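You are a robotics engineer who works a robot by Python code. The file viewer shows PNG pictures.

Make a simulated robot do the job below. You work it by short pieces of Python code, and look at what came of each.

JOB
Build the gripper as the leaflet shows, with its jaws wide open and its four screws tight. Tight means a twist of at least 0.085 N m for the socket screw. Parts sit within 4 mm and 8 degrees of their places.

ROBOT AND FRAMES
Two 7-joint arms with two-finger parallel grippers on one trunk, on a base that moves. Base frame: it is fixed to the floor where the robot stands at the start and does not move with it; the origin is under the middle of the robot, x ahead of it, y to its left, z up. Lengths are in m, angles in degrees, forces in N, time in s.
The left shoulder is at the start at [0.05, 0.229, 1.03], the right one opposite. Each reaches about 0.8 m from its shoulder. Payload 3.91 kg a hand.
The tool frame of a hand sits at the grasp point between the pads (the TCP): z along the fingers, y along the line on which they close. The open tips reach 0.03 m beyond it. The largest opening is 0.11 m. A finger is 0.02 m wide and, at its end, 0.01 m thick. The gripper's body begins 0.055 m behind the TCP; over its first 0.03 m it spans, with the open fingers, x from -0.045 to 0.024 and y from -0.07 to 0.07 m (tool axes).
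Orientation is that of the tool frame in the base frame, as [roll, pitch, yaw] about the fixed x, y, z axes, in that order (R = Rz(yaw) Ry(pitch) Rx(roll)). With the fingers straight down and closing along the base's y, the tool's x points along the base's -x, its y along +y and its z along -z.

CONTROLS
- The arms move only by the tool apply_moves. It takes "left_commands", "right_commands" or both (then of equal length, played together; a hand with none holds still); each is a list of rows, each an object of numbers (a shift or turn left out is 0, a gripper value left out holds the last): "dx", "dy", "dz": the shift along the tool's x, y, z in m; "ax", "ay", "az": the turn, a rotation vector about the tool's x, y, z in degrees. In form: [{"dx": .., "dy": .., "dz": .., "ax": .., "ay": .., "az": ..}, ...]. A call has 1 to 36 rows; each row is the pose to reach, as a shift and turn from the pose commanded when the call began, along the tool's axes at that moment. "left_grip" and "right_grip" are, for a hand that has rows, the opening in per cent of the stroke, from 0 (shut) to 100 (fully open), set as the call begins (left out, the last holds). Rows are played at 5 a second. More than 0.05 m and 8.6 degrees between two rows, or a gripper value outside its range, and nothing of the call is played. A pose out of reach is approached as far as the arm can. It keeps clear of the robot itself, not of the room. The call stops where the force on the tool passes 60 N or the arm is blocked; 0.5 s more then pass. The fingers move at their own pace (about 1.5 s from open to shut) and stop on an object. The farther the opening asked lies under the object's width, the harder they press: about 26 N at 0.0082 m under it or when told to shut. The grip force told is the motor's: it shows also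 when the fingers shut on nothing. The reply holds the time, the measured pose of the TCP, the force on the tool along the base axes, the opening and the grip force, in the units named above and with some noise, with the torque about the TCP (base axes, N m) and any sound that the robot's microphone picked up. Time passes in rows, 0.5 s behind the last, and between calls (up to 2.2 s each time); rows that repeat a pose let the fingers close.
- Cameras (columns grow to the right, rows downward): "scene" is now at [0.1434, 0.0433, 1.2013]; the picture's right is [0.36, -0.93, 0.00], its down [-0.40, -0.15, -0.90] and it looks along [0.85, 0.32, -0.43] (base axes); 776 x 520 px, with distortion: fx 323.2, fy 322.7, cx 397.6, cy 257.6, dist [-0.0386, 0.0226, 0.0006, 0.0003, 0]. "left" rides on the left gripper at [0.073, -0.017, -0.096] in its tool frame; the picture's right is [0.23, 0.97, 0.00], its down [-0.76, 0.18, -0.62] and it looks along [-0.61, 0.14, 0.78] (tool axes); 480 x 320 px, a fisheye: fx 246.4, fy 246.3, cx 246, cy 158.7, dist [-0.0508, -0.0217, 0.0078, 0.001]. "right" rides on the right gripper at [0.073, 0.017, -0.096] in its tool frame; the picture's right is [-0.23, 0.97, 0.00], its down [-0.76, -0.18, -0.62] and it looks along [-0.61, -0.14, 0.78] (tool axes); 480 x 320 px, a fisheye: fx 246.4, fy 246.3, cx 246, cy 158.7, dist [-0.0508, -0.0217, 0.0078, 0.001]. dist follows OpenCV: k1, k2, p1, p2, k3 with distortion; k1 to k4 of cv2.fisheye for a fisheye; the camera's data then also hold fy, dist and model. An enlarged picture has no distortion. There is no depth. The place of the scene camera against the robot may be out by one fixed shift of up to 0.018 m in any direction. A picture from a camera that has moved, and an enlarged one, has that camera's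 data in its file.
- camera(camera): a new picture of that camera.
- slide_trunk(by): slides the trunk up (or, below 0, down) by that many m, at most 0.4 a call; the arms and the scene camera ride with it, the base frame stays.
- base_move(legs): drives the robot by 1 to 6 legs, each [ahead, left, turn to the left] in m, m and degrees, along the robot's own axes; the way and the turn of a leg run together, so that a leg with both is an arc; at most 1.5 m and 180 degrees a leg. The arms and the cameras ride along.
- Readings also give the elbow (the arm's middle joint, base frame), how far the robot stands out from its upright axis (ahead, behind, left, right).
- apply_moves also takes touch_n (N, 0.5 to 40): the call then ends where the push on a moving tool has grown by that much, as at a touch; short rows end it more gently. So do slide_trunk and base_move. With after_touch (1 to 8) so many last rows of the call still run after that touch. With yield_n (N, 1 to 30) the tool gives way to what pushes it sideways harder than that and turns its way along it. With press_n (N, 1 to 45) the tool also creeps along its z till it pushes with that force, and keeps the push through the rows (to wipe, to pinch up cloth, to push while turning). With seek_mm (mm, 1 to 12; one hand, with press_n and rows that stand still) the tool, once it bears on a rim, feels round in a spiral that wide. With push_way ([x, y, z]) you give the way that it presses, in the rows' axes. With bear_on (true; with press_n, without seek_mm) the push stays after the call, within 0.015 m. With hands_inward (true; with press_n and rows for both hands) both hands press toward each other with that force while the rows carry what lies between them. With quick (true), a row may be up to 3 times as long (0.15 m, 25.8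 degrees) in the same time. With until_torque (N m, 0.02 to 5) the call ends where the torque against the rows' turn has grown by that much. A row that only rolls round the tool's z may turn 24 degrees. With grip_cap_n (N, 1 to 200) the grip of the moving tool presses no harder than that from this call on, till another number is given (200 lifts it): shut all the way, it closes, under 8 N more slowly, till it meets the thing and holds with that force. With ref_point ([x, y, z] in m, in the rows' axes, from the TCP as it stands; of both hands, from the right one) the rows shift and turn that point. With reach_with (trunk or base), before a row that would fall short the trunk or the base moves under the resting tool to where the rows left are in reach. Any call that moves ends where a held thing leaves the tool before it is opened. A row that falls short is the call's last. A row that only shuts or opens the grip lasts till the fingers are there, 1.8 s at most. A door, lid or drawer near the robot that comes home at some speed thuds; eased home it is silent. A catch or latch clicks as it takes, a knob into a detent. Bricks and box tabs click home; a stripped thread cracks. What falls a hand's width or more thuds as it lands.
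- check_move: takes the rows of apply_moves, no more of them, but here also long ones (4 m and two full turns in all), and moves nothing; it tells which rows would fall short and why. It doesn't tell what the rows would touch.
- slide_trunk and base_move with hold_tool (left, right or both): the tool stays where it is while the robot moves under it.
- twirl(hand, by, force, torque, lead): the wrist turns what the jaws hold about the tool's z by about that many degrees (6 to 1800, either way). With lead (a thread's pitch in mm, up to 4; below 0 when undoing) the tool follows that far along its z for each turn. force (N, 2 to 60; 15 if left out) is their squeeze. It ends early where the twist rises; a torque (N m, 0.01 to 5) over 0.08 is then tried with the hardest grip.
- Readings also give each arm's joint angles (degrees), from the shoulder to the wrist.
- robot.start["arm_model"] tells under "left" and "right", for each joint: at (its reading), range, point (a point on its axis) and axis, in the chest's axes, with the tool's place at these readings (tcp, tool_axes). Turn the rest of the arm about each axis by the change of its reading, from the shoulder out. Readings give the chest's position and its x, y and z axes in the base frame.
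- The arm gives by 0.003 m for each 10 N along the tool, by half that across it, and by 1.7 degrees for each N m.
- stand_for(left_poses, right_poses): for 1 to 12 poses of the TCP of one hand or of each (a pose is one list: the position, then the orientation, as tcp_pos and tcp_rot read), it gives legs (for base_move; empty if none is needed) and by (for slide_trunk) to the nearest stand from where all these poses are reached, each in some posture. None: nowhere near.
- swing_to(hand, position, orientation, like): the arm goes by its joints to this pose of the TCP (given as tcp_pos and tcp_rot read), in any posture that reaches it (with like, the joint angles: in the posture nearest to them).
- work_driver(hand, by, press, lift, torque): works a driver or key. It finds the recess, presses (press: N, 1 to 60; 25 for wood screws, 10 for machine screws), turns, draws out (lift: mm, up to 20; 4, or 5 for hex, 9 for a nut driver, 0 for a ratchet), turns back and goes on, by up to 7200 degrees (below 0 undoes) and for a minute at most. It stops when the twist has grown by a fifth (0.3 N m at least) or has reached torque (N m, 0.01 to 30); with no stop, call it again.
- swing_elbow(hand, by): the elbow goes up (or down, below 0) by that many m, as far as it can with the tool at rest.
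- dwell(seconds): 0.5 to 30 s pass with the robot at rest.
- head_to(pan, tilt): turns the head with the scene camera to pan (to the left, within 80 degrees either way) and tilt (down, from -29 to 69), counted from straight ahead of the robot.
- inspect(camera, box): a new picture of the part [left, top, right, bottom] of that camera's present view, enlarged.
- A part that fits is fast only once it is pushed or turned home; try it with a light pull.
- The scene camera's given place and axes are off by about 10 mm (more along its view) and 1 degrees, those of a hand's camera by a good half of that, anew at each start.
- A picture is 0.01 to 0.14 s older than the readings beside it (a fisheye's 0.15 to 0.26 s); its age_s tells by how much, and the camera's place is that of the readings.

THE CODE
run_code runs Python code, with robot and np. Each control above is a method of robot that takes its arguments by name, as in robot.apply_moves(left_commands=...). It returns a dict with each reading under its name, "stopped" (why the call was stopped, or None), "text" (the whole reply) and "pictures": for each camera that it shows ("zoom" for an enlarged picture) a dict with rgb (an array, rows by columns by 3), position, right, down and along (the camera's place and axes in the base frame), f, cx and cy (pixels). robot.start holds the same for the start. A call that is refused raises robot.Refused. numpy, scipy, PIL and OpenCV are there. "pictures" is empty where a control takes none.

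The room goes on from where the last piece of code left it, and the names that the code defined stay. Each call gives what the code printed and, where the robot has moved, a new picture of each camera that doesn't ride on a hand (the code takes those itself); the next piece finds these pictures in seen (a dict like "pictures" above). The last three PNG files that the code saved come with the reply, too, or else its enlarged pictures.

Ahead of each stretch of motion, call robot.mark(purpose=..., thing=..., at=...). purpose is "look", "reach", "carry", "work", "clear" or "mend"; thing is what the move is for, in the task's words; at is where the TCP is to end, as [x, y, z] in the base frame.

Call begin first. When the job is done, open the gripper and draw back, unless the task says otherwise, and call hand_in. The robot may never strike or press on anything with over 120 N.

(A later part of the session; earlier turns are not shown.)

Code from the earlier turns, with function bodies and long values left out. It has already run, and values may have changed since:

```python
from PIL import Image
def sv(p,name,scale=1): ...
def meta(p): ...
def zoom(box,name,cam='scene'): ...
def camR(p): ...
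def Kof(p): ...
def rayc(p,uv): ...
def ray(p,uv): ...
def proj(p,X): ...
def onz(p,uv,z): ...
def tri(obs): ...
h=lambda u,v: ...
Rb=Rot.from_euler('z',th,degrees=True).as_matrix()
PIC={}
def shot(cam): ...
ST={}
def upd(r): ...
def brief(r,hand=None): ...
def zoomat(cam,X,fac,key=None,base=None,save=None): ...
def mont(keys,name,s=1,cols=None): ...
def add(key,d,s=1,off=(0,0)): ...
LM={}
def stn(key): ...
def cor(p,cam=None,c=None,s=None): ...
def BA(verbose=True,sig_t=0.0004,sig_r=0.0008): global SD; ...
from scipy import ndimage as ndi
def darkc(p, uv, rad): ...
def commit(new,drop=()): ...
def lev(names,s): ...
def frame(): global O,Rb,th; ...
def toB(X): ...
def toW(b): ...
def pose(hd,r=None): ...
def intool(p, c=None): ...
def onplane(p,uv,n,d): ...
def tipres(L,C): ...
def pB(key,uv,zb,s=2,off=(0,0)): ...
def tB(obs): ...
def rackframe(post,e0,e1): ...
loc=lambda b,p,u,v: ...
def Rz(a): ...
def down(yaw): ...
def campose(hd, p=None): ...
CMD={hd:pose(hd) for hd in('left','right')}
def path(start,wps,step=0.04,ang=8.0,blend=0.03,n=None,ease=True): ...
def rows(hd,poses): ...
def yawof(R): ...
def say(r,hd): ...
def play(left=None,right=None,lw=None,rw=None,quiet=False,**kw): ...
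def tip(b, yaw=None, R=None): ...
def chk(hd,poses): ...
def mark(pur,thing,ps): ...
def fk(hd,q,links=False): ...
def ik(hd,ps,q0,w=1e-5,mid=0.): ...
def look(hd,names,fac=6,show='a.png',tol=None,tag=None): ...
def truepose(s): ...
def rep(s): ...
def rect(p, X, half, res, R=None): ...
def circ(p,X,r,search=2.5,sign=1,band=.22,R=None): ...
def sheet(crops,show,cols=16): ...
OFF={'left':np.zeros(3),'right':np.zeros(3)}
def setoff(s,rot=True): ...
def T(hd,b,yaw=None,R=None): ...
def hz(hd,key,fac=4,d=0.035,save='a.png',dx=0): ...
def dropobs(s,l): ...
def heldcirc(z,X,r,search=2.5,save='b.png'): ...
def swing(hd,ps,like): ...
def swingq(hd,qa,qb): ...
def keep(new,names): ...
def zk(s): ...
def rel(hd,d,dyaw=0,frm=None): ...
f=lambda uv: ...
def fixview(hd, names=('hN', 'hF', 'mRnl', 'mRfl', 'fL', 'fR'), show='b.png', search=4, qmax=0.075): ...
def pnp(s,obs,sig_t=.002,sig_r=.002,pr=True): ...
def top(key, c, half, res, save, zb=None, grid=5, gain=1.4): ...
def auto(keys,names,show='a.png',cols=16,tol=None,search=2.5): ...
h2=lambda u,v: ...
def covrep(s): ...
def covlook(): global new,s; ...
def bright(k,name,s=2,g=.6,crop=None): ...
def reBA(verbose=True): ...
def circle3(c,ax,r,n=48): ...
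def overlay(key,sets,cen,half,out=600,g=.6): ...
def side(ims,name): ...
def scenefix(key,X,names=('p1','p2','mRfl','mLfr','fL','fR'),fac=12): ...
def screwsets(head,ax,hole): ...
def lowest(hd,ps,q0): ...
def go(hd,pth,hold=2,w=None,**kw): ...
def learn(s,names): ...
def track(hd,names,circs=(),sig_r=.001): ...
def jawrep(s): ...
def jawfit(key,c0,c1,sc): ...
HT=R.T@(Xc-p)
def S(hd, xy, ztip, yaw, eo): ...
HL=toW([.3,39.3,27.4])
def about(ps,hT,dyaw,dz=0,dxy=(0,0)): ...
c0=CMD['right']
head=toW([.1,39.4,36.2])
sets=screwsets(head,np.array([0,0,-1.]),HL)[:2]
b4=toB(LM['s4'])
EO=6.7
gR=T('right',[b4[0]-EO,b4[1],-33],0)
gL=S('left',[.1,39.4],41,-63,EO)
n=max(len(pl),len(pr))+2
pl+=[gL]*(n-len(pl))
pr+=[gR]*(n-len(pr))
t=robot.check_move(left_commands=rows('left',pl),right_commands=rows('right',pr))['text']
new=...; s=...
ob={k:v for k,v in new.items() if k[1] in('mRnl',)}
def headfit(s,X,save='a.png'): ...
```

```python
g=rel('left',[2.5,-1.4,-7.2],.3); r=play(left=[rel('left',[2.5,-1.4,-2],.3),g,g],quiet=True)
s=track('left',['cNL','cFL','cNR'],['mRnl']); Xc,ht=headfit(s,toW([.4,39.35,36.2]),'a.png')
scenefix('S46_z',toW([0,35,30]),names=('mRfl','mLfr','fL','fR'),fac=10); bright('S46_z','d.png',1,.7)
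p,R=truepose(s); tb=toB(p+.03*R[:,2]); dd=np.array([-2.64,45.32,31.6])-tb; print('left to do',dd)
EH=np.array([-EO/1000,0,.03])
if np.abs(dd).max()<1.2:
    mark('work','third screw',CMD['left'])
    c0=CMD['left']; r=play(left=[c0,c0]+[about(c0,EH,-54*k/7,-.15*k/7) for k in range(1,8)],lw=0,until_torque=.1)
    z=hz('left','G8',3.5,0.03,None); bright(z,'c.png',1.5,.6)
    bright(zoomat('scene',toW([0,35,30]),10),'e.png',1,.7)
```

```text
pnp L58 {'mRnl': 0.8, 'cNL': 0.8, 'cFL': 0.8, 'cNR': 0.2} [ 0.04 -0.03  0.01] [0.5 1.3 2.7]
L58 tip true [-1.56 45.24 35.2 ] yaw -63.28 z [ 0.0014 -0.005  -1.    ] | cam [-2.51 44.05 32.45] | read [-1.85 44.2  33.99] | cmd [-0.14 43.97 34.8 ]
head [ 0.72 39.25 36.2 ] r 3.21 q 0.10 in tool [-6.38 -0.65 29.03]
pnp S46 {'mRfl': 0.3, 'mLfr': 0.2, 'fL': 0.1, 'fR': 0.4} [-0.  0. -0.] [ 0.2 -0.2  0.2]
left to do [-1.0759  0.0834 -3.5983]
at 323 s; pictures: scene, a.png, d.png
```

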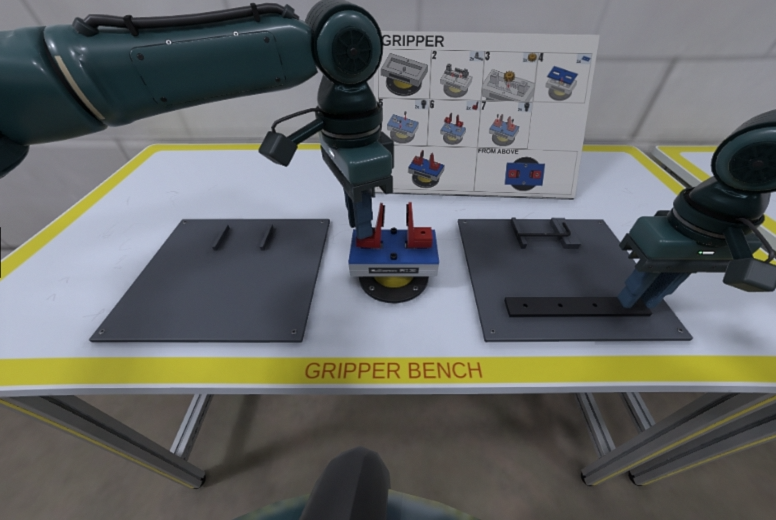

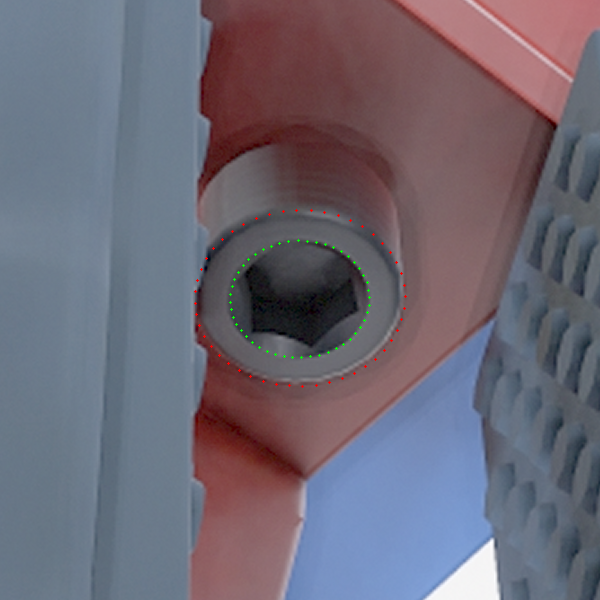

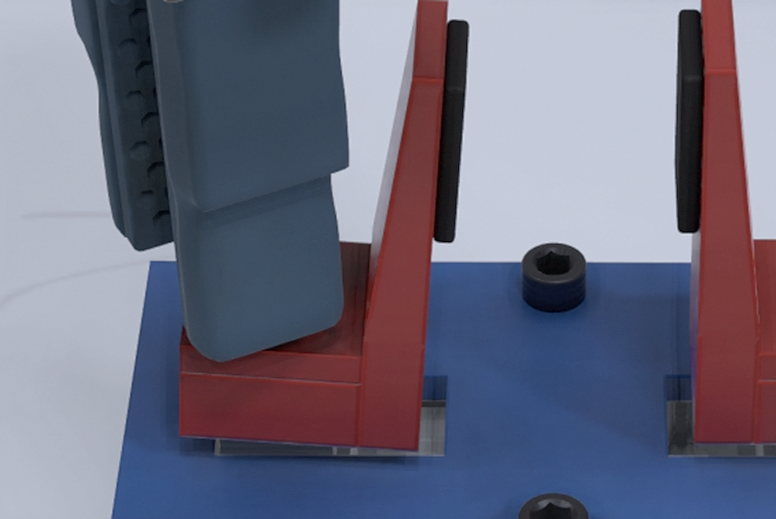

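```python
g=rel('left',[-.7,0,-3.2]); r=play(left=[g,g,g],quiet=True)
s=track('left',['cNL','cFL','cNR'],['mRnl']); Xc,ht=headfit(s,toW([.5,39.3,36.2]),None)
p,R=truepose(s); tb=toB(p+.03*R[:,2]); dd=np.array([-2.5,45.3,31.6])-tb; print('left to do',dd)
if np.abs(dd).max()<1.2:
    mark('work','third screw',CMD['left'])
    c0=CMD['left']; r=play(left=[c0,c0]+[about(c0,EH,-54*k/7,-.15*k/7) for k in range(1,8)],lw=0,until_torque=.1)
    z=hz('left','G8',3.5,0.03,None); bright(z,'c.png',1.5,.6)
    bright(zoomat('scene',toW([0,35,30]),10),'e.png',1,.7)
```

```text
pnp L59 {'mRnl': 0.7, 'cNL': 0.5, 'cFL': 0.7, 'cNR': 0.1} [ 0.06 -0.01 -0.02] [-0.4  0.8  0.2]
L59 tip true [-1.18 45.25 28.76] yaw -63.30 z [ 0.0031 -0.0063 -1.    ] | cam [-1.09 44.21 28.63] | read [-1.18 44.76 29.09] | cmd [-0.84 43.97 31.6 ]
head [ 0.71 39.24 36.2 ] r 3.19 q 0.09 in tool [-6.27 -1.01 22.6 ]
left to do [-1.3172  0.0531  2.8398]
at 324 s; pictures: scene, 920_zoom.png, 921_zoom.png, 922_zoom.png
```

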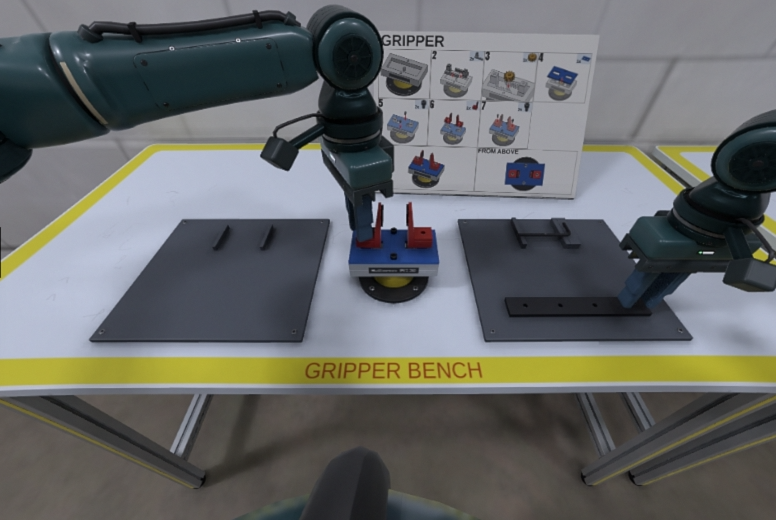

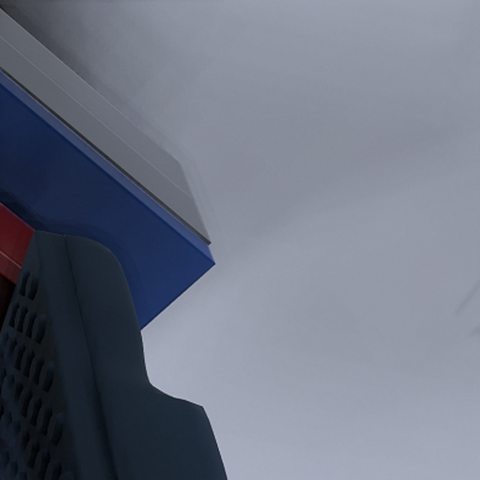

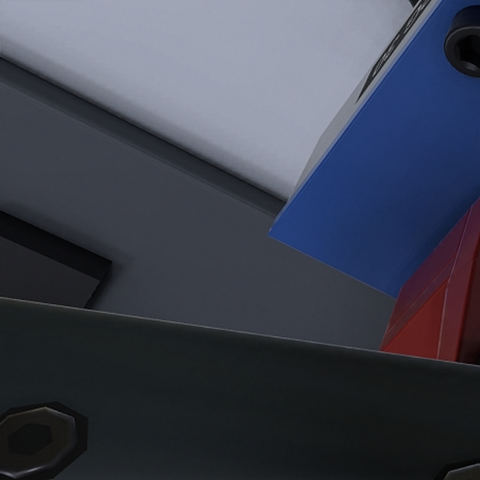

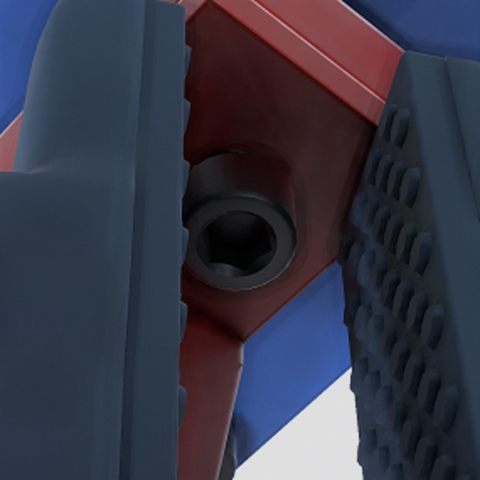

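```python
g=rel('left',[-1.0,0,2.9]); r=play(left=[g,g,g,g])
s=track('left',['cNL','cFL','cNR'],['mRnl']); Xc,ht=headfit(s,toW([.6,39.3,36.2]),'a.png')
p,R=truepose(s); tb=toB(p+.03*R[:,2]); dd=np.array([-2.4,45.3,31.6])-tb; print('left to do',dd)
if np.abs(dd).max()<1.2:
    mark('work','third screw',CMD['left'])
    c0=CMD['left']; r=play(left=[c0,c0]+[about(c0,EH,-54*k/7,-.15*k/7) for k in range(1,8)],lw=0,until_torque=.1)
    z=hz('left','G8',3.5,0.03,None); bright(z,'c.png',1.5,.6)
    bright(zoomat('scene',toW([0,35,30]),10),'e.png',1,.7)
```

```text
t=324.6 left tip=[-3.3 46.2 32.8] yaw=-63.3 z=[ 0.002 -0.005 -1.   ] F=[-0.2  0.4 -0.5] T=[-0.013 -0.006  0.02 ] w=16.1 g=0.2 q=[ 99  19 -90  87  99 -93   5] stop=None
    ["left joints allow a turn about the tool's z of: [170.0, -170.0]"]
pnp L60 {'mRnl': 0.4, 'cNL': 0.2, 'cFL': 0.1, 'cNR': 0.3} [ 0.01  0.01 -0.  ] [-0.2  0.8 -1. ]
L60 tip true [-2.11 45.28 31.85] yaw -63.28 z [ 0.0036 -0.0047 -1.    ] | cam [-2.14 44.45 32.85] | read [-3.33 46.21 32.79] | cmd [-1.84 43.97 34.5 ]
head [ 0.82 39.1  36.2 ] r 3.22 q 0.07 in tool [-6.86 -0.15 25.69]
left to do [-0.2873  0.0229 -0.2524]
t=327.1 left tip=[ 2.  44.8 32.5] yaw=-117.0 z=[ 0.002 -0.001 -1.   ] F=[-0.5 -0.3 -0.2] T=[-0.003 -0.041  0.02 ] w=9.0 g=25.7 q=[ 99  18 -89  86  98 -94 -49] stop=None
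    ["left joints allow a turn about the tool's z of: [120.0, -220.0]"]
at 327 s; pictures: scene, a.png, c.png, e.png
```

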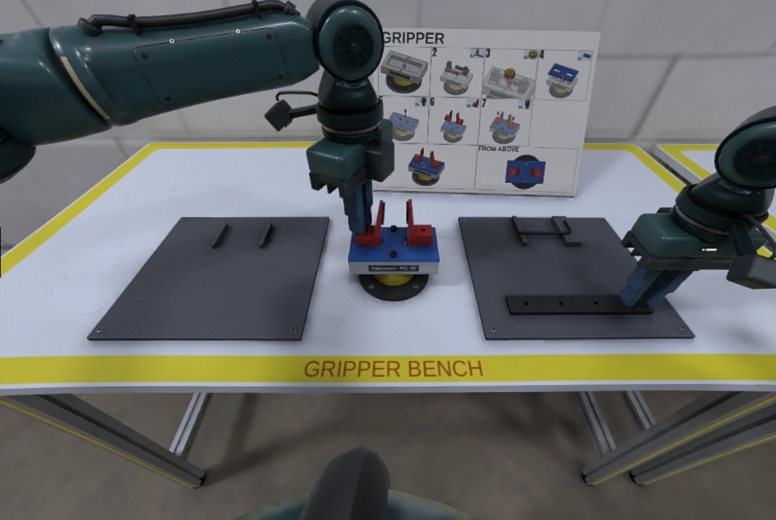

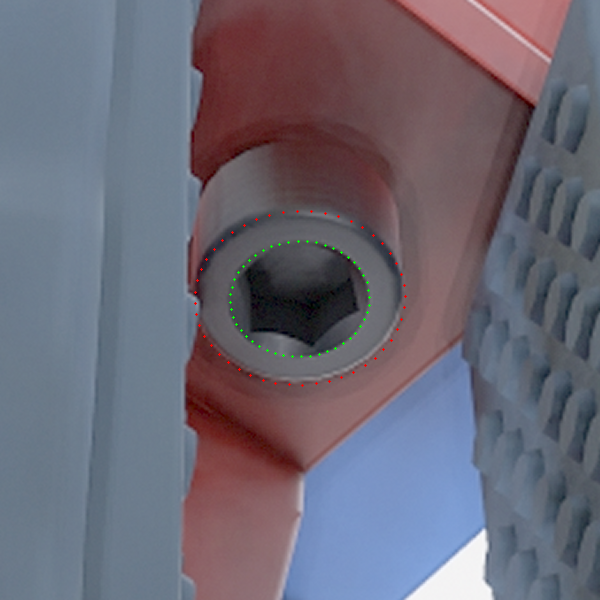

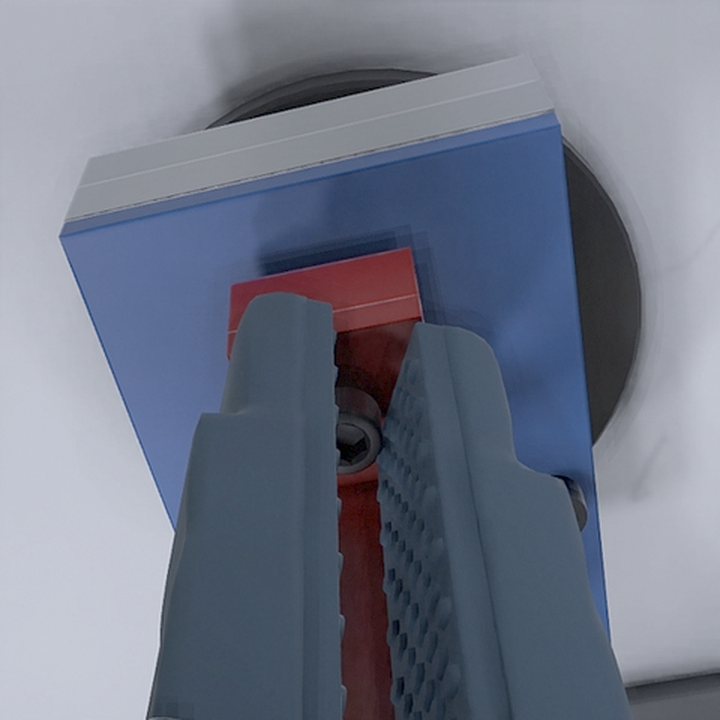

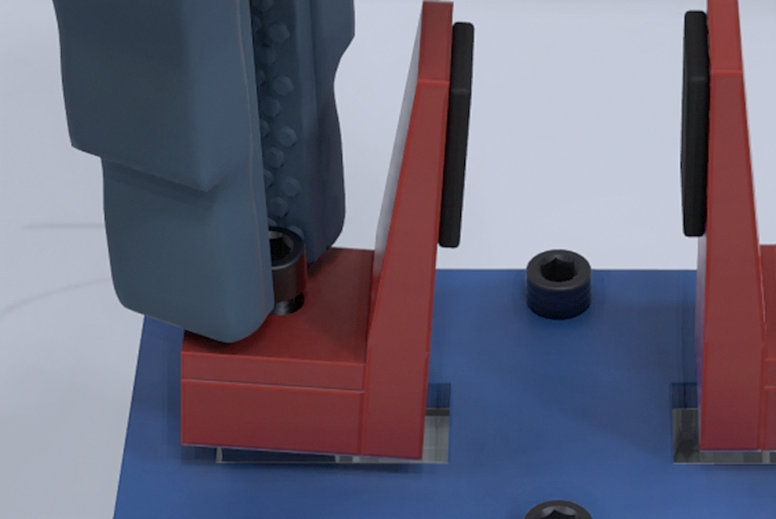

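```python
def headtool(hd,zh,eo=6.7):
    b=shot(hd); b['cam']=hd; X=np.array([-eo/1000,0,zh/1000]); z=zoomat(hd,proj(intool(b),X),8,None,b)
    Xc,rr,q,I=circ(intool(z),X,3.25,search=2.5,R=np.eye(3)); return Xc*1000,rr,q,z
RAT={}
def ratchet(hd,n,half=32,tq=.1,wopen=14.5):
    A=RAT[hd]; kw=lambda rws,w:{hd:rws,('lw' if hd=='left' else 'rw'):w}; tiles=[]
    for i in range(n):
        c=CMD[hd]; zt_=max(A['z0']-A['turned']/360,A['zmin'])
        st=about(A['mid'],EH,half,zt_-A['z0'],A['dxy']); cur=yawof(c[1]); dy=(yawof(st[1])-cur+180)%360-180
        off=Rb.T@(st[0]-about(c,EH,dy)[0])*1000
        r=play(**kw([c,c]+[about(c,EH,dy*f,off[2]*f,off[:2]*f) for f in(1/3,2/3,1,1)],wopen),quick=True,quiet=True)
        if r['stopped']: say(r,hd); return False
        ht,rr,q,z=headtool(hd,30-(A['head0']-A['turned']/360-zt_))
        c=CMD[hd]; r=play(**kw([c,c]+[about(c,EH,-2*half*k/8,-2*half/360*k/8) for k in range(1,9)],0),until_torque=tq,quiet=True)
        y1=yawof(pose(hd)[1]); d=(yawof(c[1])-y1+180)%360-180; A['turned']+=d*.96
        print('turned %4.0f tips %.1f head in tool %s q%.2f | w %.1f F %s Tz %.2f %s'%(A['turned'],zt_,ht[:2].round(1),q,r[hd+'_width']*1000,(Rb.T@r[hd+'_wrist_force']).round(1),r[hd+'_ft_torque'][2],r['stopped'] or ''))
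        tiles.append(bright(z,None,.5,.5))
        if r['stopped'] or r[hd+'_width']<.007: side(tiles,'a.png'); return False
    side(tiles[-6:],'a.png'); return True
RAT['left']=dict(mid=about(c0,EH,-90-yawof(c0[1])),z0=31.85,zmin=29.4,head0=36.15,turned=52.,dxy=(0,0))
ok=ratchet('left',5)
scenefix('S47_z',toW([0,35,30]),names=('mRfl','mLfr','fL','fR'),fac=12); bright('S47_z','d.png',1.3,.6)
```

```text
turned  114 tips 31.7 head in tool [-6.   1.1] q0.04 | w 8.8 F [-0.7 -0.6  0.9] Tz 0.01 
turned  176 tips 31.5 head in tool [-6.2 -0.3] q0.06 | w 8.8 F [-1.4  0.8  0.4] Tz -0.01 
turned  237 tips 31.4 head in tool [-5.7  0.6] q0.04 | w 8.7 F [-0.7 -1.2 -0.2] Tz -0.03 
turned  299 tips 31.2 head in tool [-6.5 -0.2] q0.08 | w 8.9 F [-3.6  1.   2.8] Tz -0.01 
turned  361 tips 31.0 head in tool [-6.5  0.5] q0.06 | w 8.8 F [-2.9 -0.3  0.7] Tz 0.00 
pnp S47 {'mRfl': 0.5, 'mLfr': 0.6, 'fL': 0.1, 'fR': 0.6} [-0.01  0.01 -0.  ] [ 0.3 -0.2  0. ]
at 350 s; pictures: scene, a.png, d.png
```

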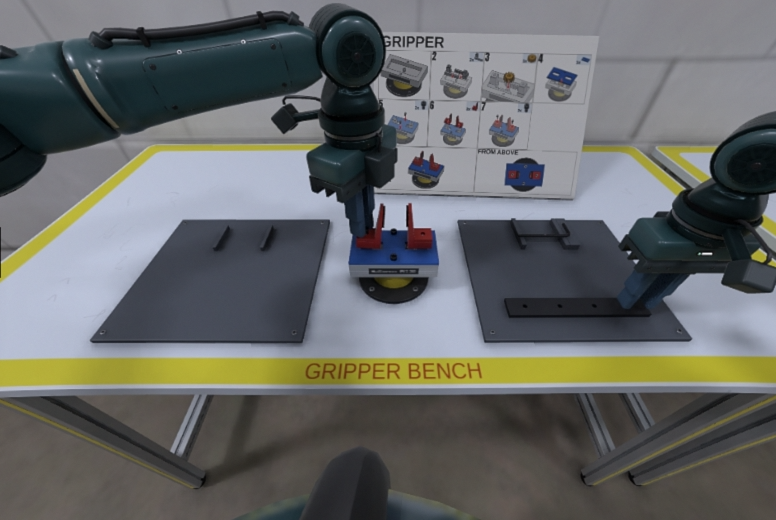

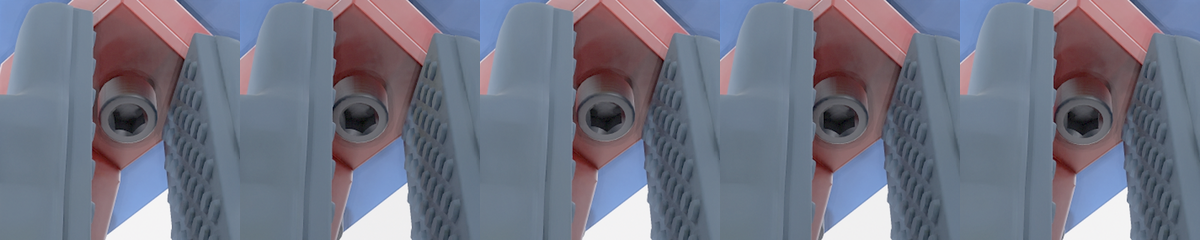

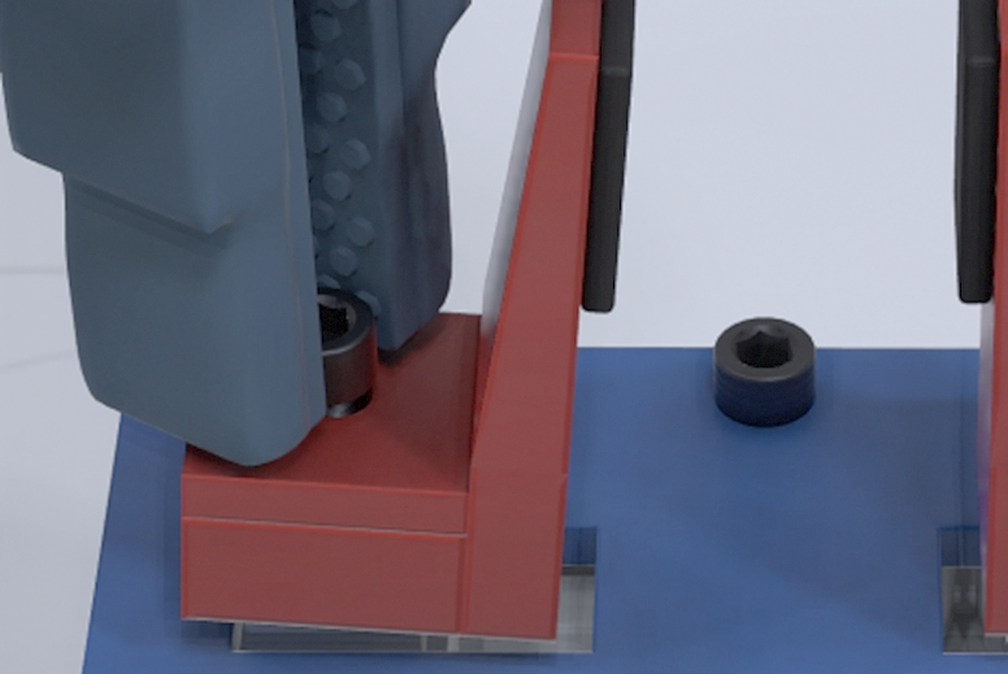

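```python
def headz(key,xy,zs):
    return [overlay(key,[(circle3(toW([xy[0],xy[1],z_]),[0,0,1],.0049),(0,255,0)),(circle3(toW([xy[0],xy[1],z_-6]),[0,0,1],.005),(255,255,0))],toW([xy[0],xy[1],32]),11,out=400,g=.45) for z_ in zs]
ims=headz('S44_z',(.4,39.35),[36.2])+headz('S47_z',(.4,39.35),[36.2,35.2])
side(ims,'b.png')
```

```text
at 350 s; pictures: b.png
```

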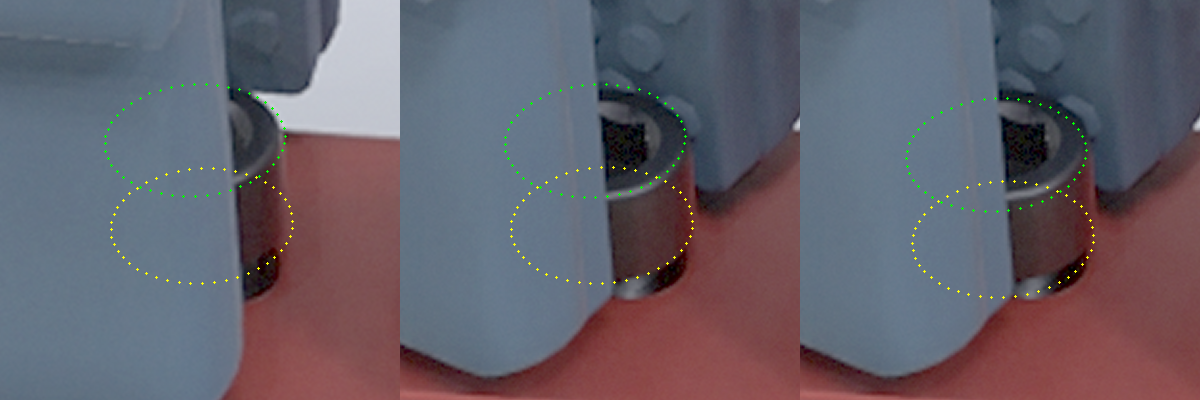

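```python
RAT['left']['head0']=36.5; RAT['left']['dxy']=(-.3,.1)
ok=ratchet('left',9)
scenefix('S48_z',toW([0,35,30]),names=('mRfl','mLfr','fL','fR'),fac=12); bright('S48_z','d.png',1.3,.6)
```

```text
turned  423 tips 30.8 head in tool [-5.9  0.4] q0.05 | w 8.5 F [-0.1  0.1 -0.5] Tz 0.01 
turned  485 tips 30.7 head in tool [-6.5  0.9] q0.06 | w 8.2 F [-2.  -0.1  0. ] Tz -0.01 
turned  546 tips 30.5 head in tool [-6.3  0.8] q0.05 | w 8.0 F [-1.3  0.9  0.7] Tz -0.03 
turned  608 tips 30.3 head in tool [-6.1  0.7] q0.06 | w 8.6 F [-2.1 -0.8  0.2] Tz -0.01 
turned  670 tips 30.2 head in tool [-6.7  0.8] q0.09 | w 8.5 F [1.1 1.4 0.8] Tz 0.00 
turned  732 tips 30.0 head in tool [-7.  -0.4] q0.04 | w 8.6 F [-0.4 -0.2 -0.4] Tz 0.05 
turned  794 tips 29.8 head in tool [-6.8  0.6] q0.06 | w 8.9 F [-0.7 -0.1 -0.4] Tz 0.02 
turned  856 tips 29.6 head in tool [-5.4  0.4] q0.03 | w 8.8 F [-0.8 -0.4  2. ] Tz 0.02 
turned  917 tips 29.5 head in tool [-6.3  0.8] q0.04 | w 8.7 F [ 0.2 -0.2 -0.2] Tz -0.02 
pnp S48 {'mRfl': 0.2, 'mLfr': 0.2, 'fL': 0.1, 'fR': 0.2} [-0.  0.  0.] [ 0.3 -0.3  0.1]
at 391 s; pictures: scene, a.png, d.png
```

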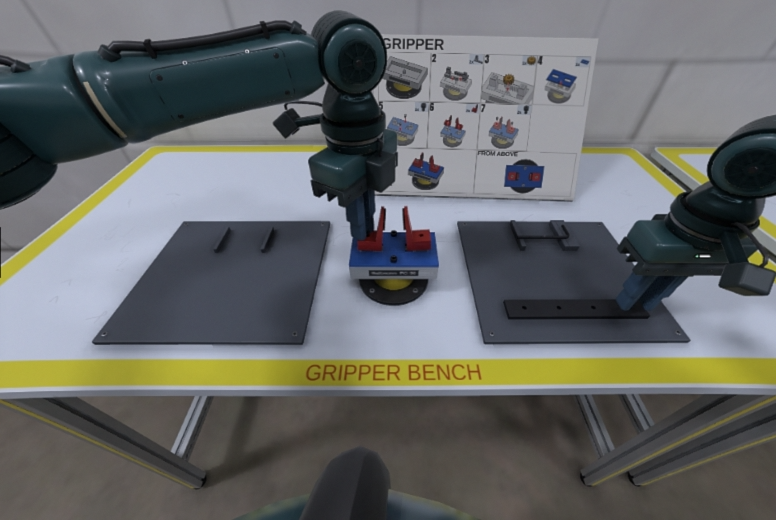

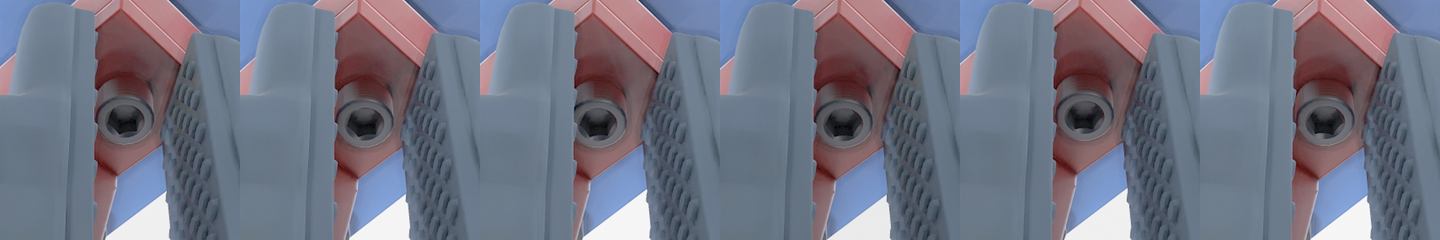

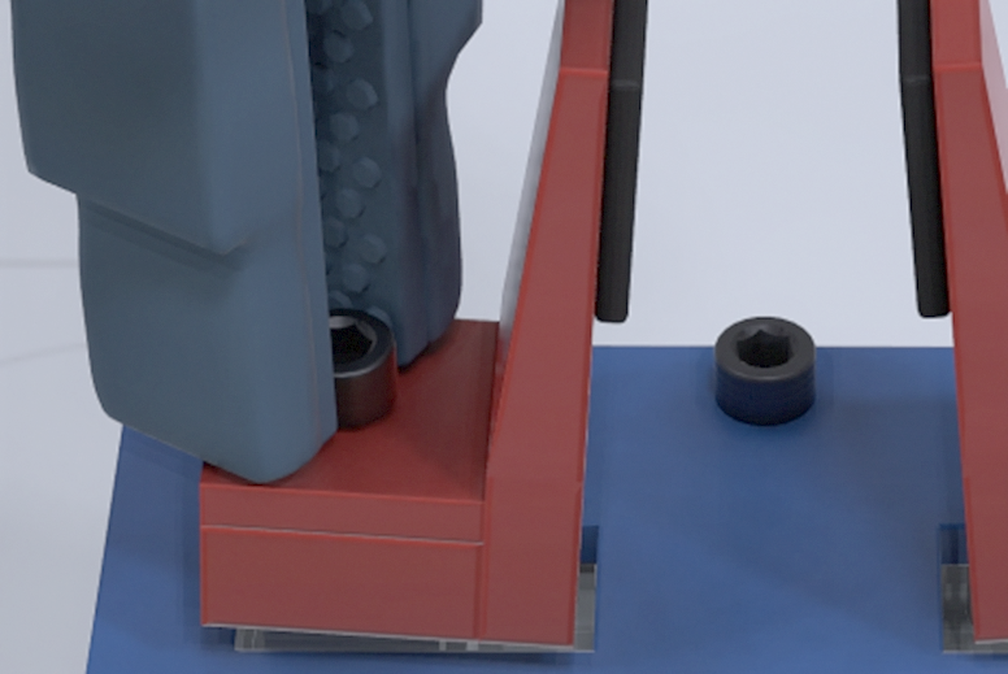

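```python
RAT['left']['dxy']=(-.3,.7)
ok=ratchet('left',9); say(ST|{'text':''},'left'); print(ST['chest position'],toB(pose('right')[0])-[0,0,30])
scenefix('S49_z',toW([0,35,30]),names=('mRfl','mLfr','fL','fR'),fac=12); bright('S49_z','d.png',1.3,.6)
z=hz('left','G9',3.5,0.03,None); bright(z,'c.png',1.5,.6)
```

```text
turned  979 tips 29.4 head in tool [-7.4  0.7] q0.05 | w 9.0 F [-0.3 -0.2  0.1] Tz 0.01 
turned 1041 tips 29.4 head in tool [-6.5  1.1] q0.04 | w 8.9 F [-1.7 -0.8  2.1] Tz -0.01 
turned 1103 tips 29.4 head in tool [-6.6  0.2] q0.06 | w 8.8 F [-0.1 -0.4 -0.1] Tz 0.00 
turned 1164 tips 29.4 head in tool [-6.1  0.2] q0.06 | w 8.8 F [-1.1 -0.4  0.9] Tz -0.01 
turned 1226 tips 29.4 head in tool [-6.4  0.9] q0.08 | w 8.8 F [0.1 0.9 0.6] Tz 0.00 
turned 1288 tips 29.4 head in tool [-5.9  0.9] q0.04 | w 8.8 F [-1.2  1.1  0.4] Tz 0.01 
turned 1350 tips 29.4 head in tool [-5.2  0.1] q0.05 | w 8.6 F [-2.3  0.2  2.9] Tz 0.01 
turned 1412 tips 29.4 head in tool [-5.4  0.9] q0.04 | w 9.0 F [-3.   1.8  2.7] Tz 0.11 
turned 1416 tips 29.4 head in tool [-5.8  1.6] q0.05 | w 8.8 F [ 0.2 -0.1  0.6] Tz -0.02 stopped in row 4 (left hand): the torque grew by the amount asked; the commanded pose is now the measured one
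t=431.2 left tip=[-2.7 43.2 29.3] yaw=-62.4 z=[ 0.005 -0.001 -1.   ] F=[ 0.2 -0.1  0.6] T=[ 0.028 -0.009 -0.02 ] w=8.8 g=26.0 q=[ 98  19 -89  87  97 -93   7] stop=stopped in row 4 (left hand): the torque grew by the amount asked; the commanded pose is now the measured one
    ['']
[0.2156, 0.1532, 1.0462] [ -75.6372 -334.0289  -33.7139]
pnp S49 {'mRfl': 0.4, 'mLfr': 0.4, 'fL': 0.0, 'fR': 0.4} [-0.01  0.   -0.  ] [ 0.2 -0.2  0.1]
at 431 s; pictures: scene, d.png, c.png
```

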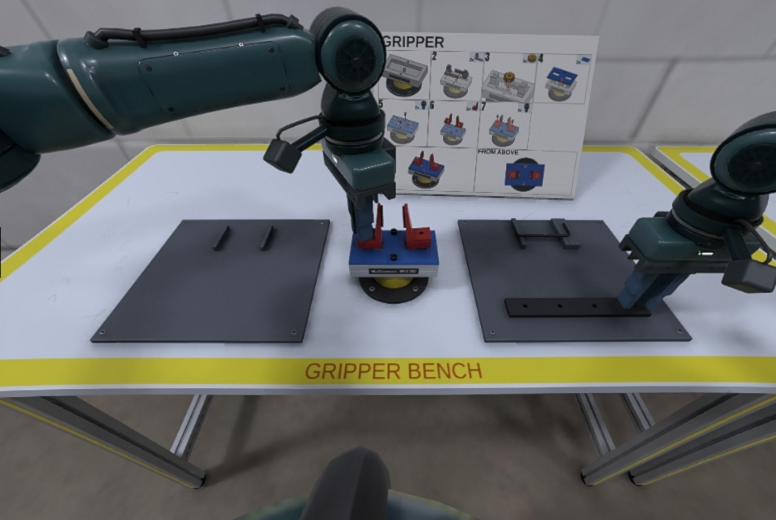

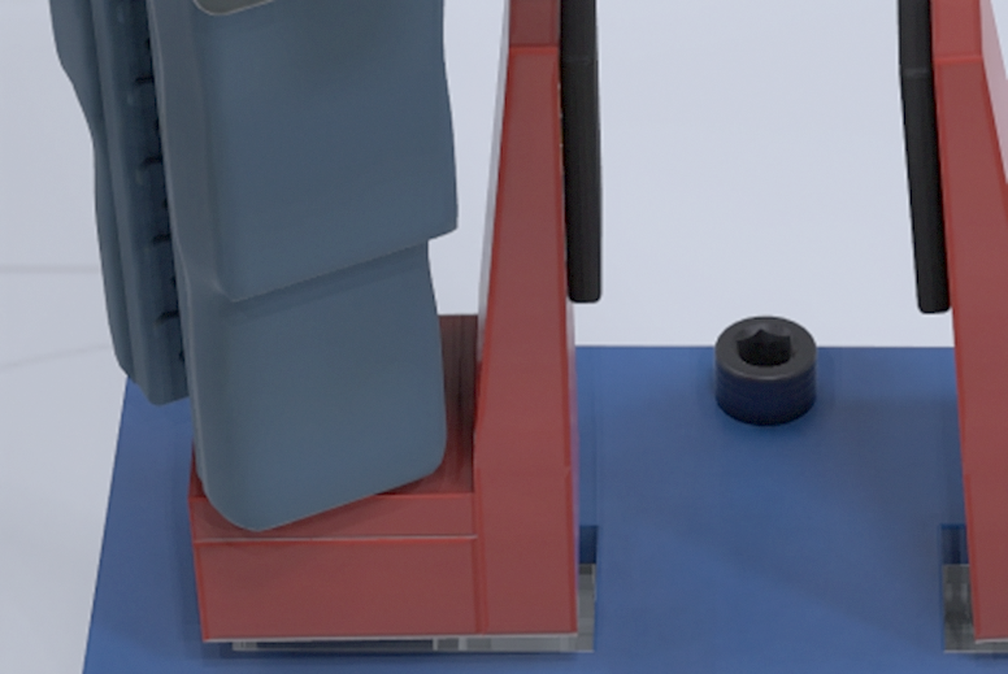

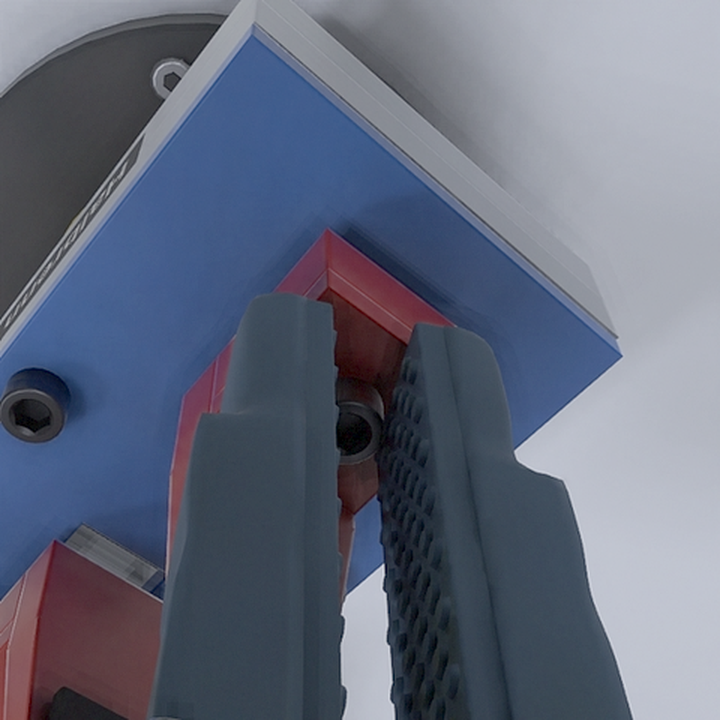

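```python
def tighten(hd,tq=.16,n=14,step=2.):
    c=CMD[hd]; y0=yawof(pose(hd)[1]); r=play(**{hd:[about(c,EH,-step*k) for k in range(1,n+1)]},until_torque=tq)
    print('hand turned %.1f'%((y0-yawof(pose(hd)[1])+180)%360-180)); return r
EH=np.array([-.006,0,.03])
r=tighten('left')
z=hz('left','G10',6,0.028,None,dx=-.006); bright(z,'c.png',1.2,.5)
```

```text
t=435.0 left tip=[-0.3 42.6 29.3] yaw=-90.0 z=[ 0.005 -0.002 -1.   ] F=[ 0.1 -0.7 -0.4] T=[ 0.003 -0.054  0.01 ] w=8.7 g=25.9 q=[ 98  18 -89  86  97 -94 -21] stop=None
    ["left joints allow a turn about the tool's z of: [150.0, -220.0]"]
hand turned 27.6
at 435 s; pictures: scene, c.png
```

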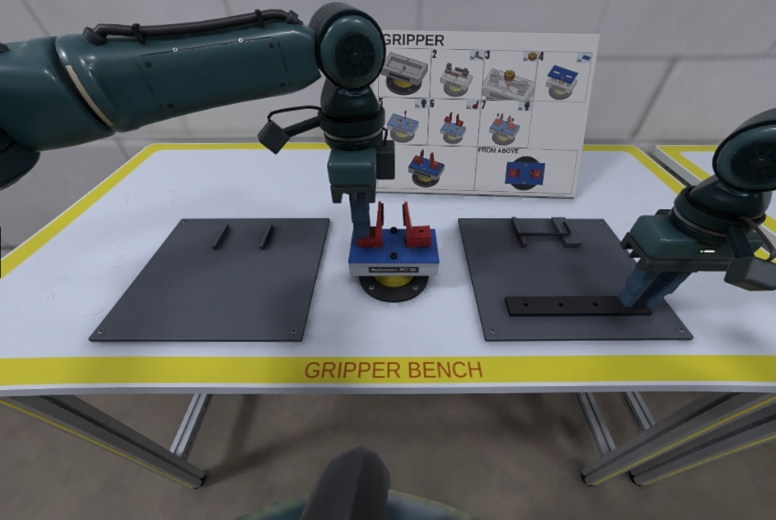

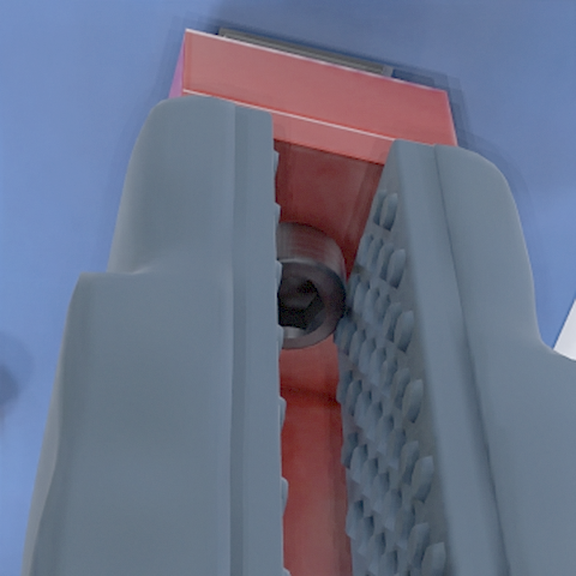

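```python
def toolview(z,X,half=6,res=.025,lo=2,hi=85):
    im,G=rect(intool(z),np.array(X)/1000,half,res,np.eye(3)); g=im.astype(float).mean(2); n=g.shape[0]//2; c=g[n-150:n+150,n-150:n+150]; a,b=np.percentile(c,[lo,hi])
    return Image.fromarray((np.clip((ndi.gaussian_filter(g,2)-a)/(b-a),0,1)**.6*255).astype(np.uint8)).convert('RGB')
side([toolview(PIC['G9_z'],[-5.8,0,26.6]),toolview(PIC['G10_z'],[-5.8,0,26.6])],'a.png')
scenefix('S50_z',toW([0,35,30]),names=('mRfl','mLfr','fL','fR'),fac=12); bright('S50_z','d.png',1.3,.6)
```

```text
pnp S50 {'mRfl': 0.3, 'mLfr': 0.2, 'fL': 0.1, 'fR': 0.4} [-0.  0. -0.] [ 0.2 -0.2  0.2]
at 435 s; pictures: a.png, d.png
```

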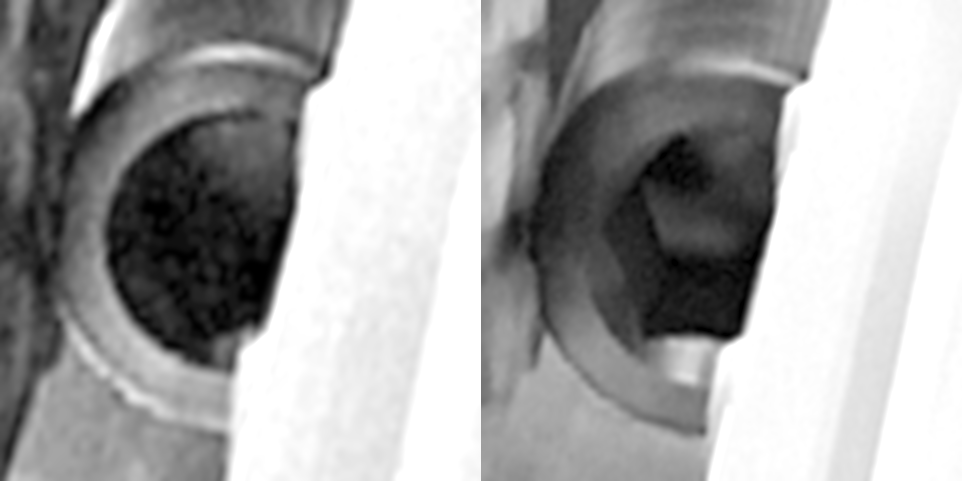

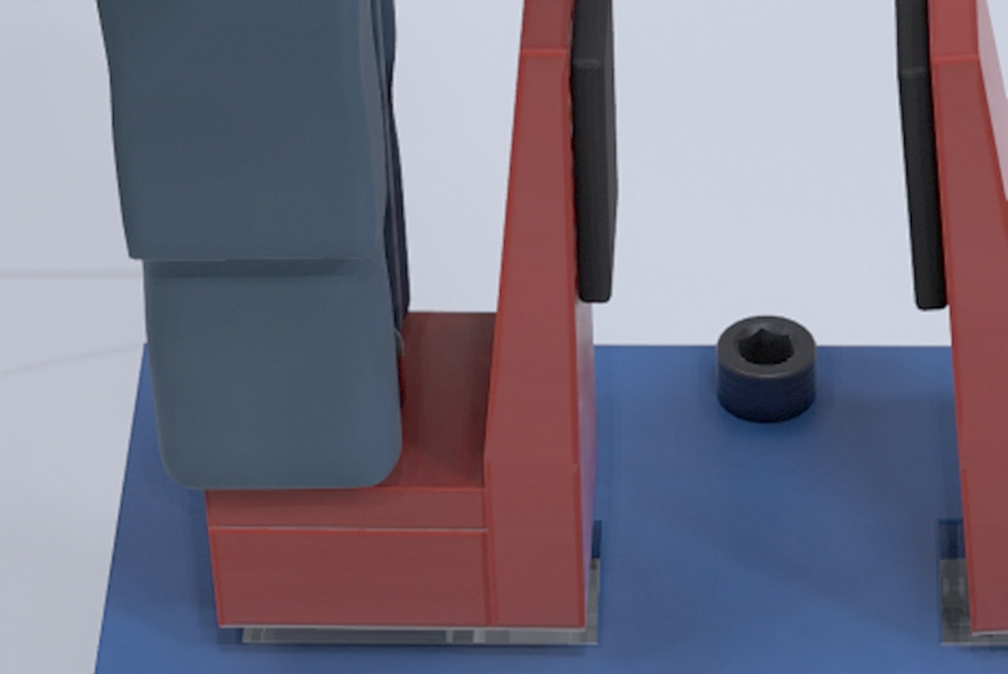

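```python
r=tighten('left',.16,4,7.)
z=hz('left','G11',6,0.028,None,dx=-.006)
side([toolview(PIC['G10_z'],[-5.8,0,26.6]),toolview(PIC['G11_z'],[-5.8,0,26.6])],'a.png')
scenefix('S51_z',toW([0,35,30]),names=('mRfl','mLfr','fL','fR'),fac=12); bright('S51_z','d.png',1.3,.5)
```

```text
t=436.1 left tip=[ 2.1 42.2 30. ] yaw=-118.1 z=[ 0.009 -0.009 -1.   ] F=[ 2.2 -1.1 -0.3] T=[ 0.032 -0.095  0.08 ] w=8.7 g=25.9 q=[ 97  18 -87  86  96 -95 -50] stop=None
    ["left joints allow a turn about the tool's z of: [120.0, -220.0]"]
hand turned 28.1
pnp S51 {'mRfl': 0.3, 'mLfr': 0.1, 'fL': 0.1, 'fR': 0.4} [-0.  0. -0.] [ 0.2 -0.2  0.2]
at 436 s; pictures: scene, a.png, d.png
```

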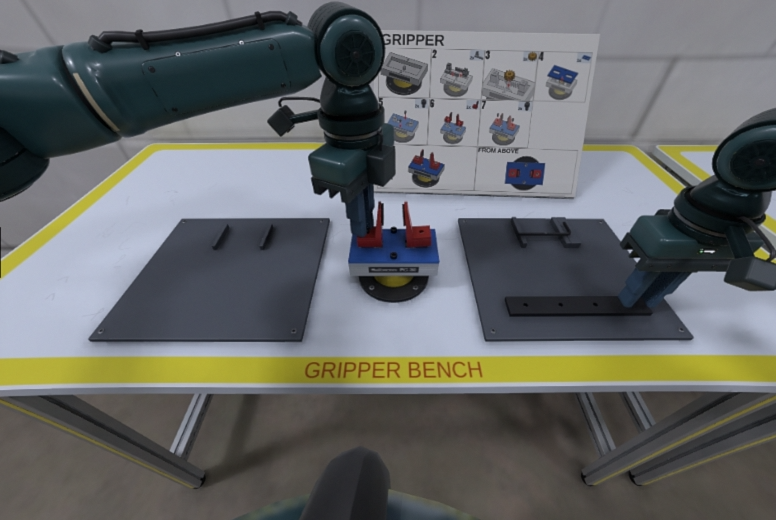

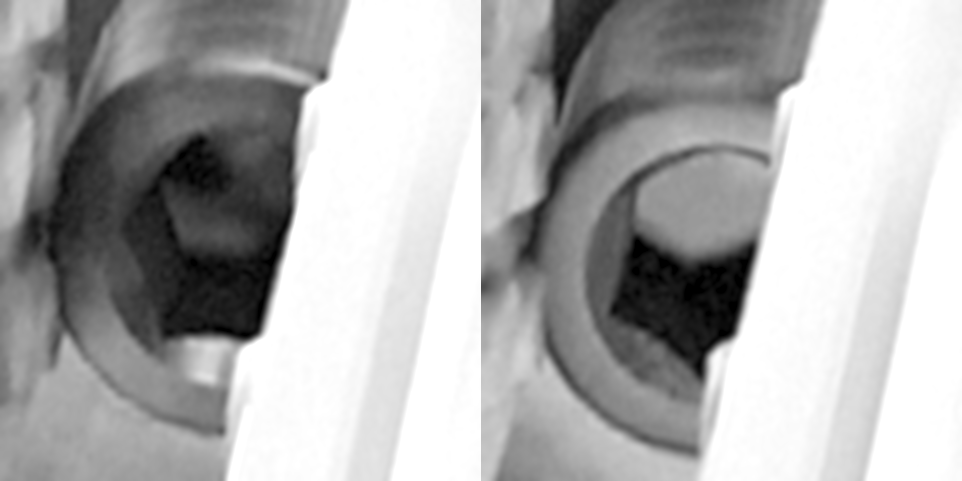

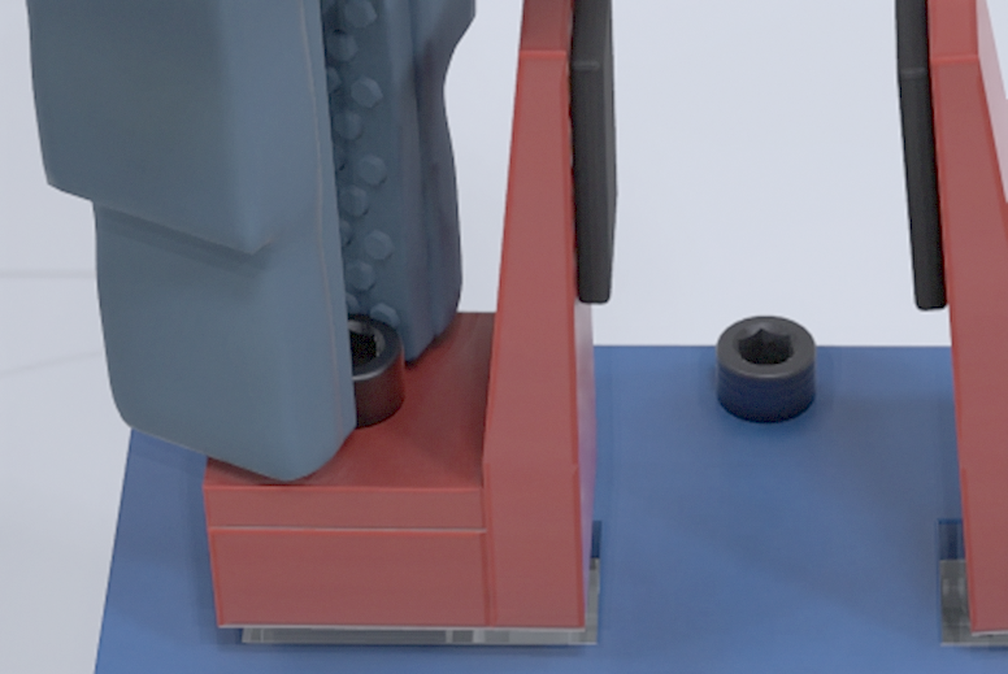

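```python
c=CMD['left']; EH=np.array([-.0066,0,.03])
cen=c[0]+c[1]@EH
st=about(c,EH,-90+16-yawof(c[1])); st=(st[0]+st[1]@np.array([-.0030,0,.0008]),st[1])   # head 3.6 mm off the middle, 0.8 mm deeper
dy=-90+16-yawof(c[1]); off=Rb.T@(st[0]-about(c,EH,dy)[0])*1000
r=play(left=[c,c]+[about(c,EH,dy*f,off[2]*f,off[:2]*f) for f in(1/3,2/3,1,1,1)],lw=14.5,quick=True)
s=track('left',['cNL','cFL','cNR'],['mRnl']); Xc,ht=headfit(s,toW([.3,37.8,32.8]),'a.png')
EH=np.array([ht[0],0,.03])
r=play(left=[CMD['left']],lw=0)
r=tighten('left',.13,6,5.)
```

```text
t=438.1 left tip=[-1.4 39.9 30.8] yaw=-74.0 z=[ 0.005 -0.01  -1.   ] F=[-0.9  0.2 -0.3] T=[ 0.035 -0.022 -0.03 ] w=14.3 g=0.1 q=[ 99  18 -90  87  98 -93  -5] stop=None
    ["left joints allow a turn about the tool's z of: [160.0, -180.0]"]
pnp L61 {'mRnl': 0.4, 'cFL': 0.1, 'cNR': 0.3} [ 0.01 -0.01  0.01] [-0.5  0.9 -0.4]
L61 tip true [-1.68 40.87 28.54] yaw -74.07 z [ 0.0075 -0.007  -0.9999] | cam [-1.58 39.81 28.92] | read [-1.42 39.86 30.79] | cmd [-1.21 40.79 28.5 ]
head [ 0.47 37.47 32.8 ] r 3.14 q 0.06 in tool [-3.89  1.16 25.78]
t=438.6 left tip=[-1.2 39.8 30.9] yaw=-74.0 z=[ 0.005 -0.01  -1.   ] F=[ 1.  -0.1  0.5] T=[ 0.006 -0.013  0.   ] w=9.0 g=26.2 q=[ 98  18 -90  87  98 -93  -5] stop=None
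    ["left joints allow a turn about the tool's z of: [160.0, -180.0]"]
t=440.6 left tip=[ 0.2 40.3 28.7] yaw=-103.9 z=[ 0.005 -0.008 -1.   ] F=[1.7 0.5 0. ] T=[-0.003 -0.041  0.06 ] w=8.5 g=26.1 q=[ 97  18 -88  86  96 -94 -35] stop=None
    ["left joints allow a turn about the tool's z of: [130.0, -210.0]"]
hand turned 29.9
at 441 s; pictures: scene, a.png
```

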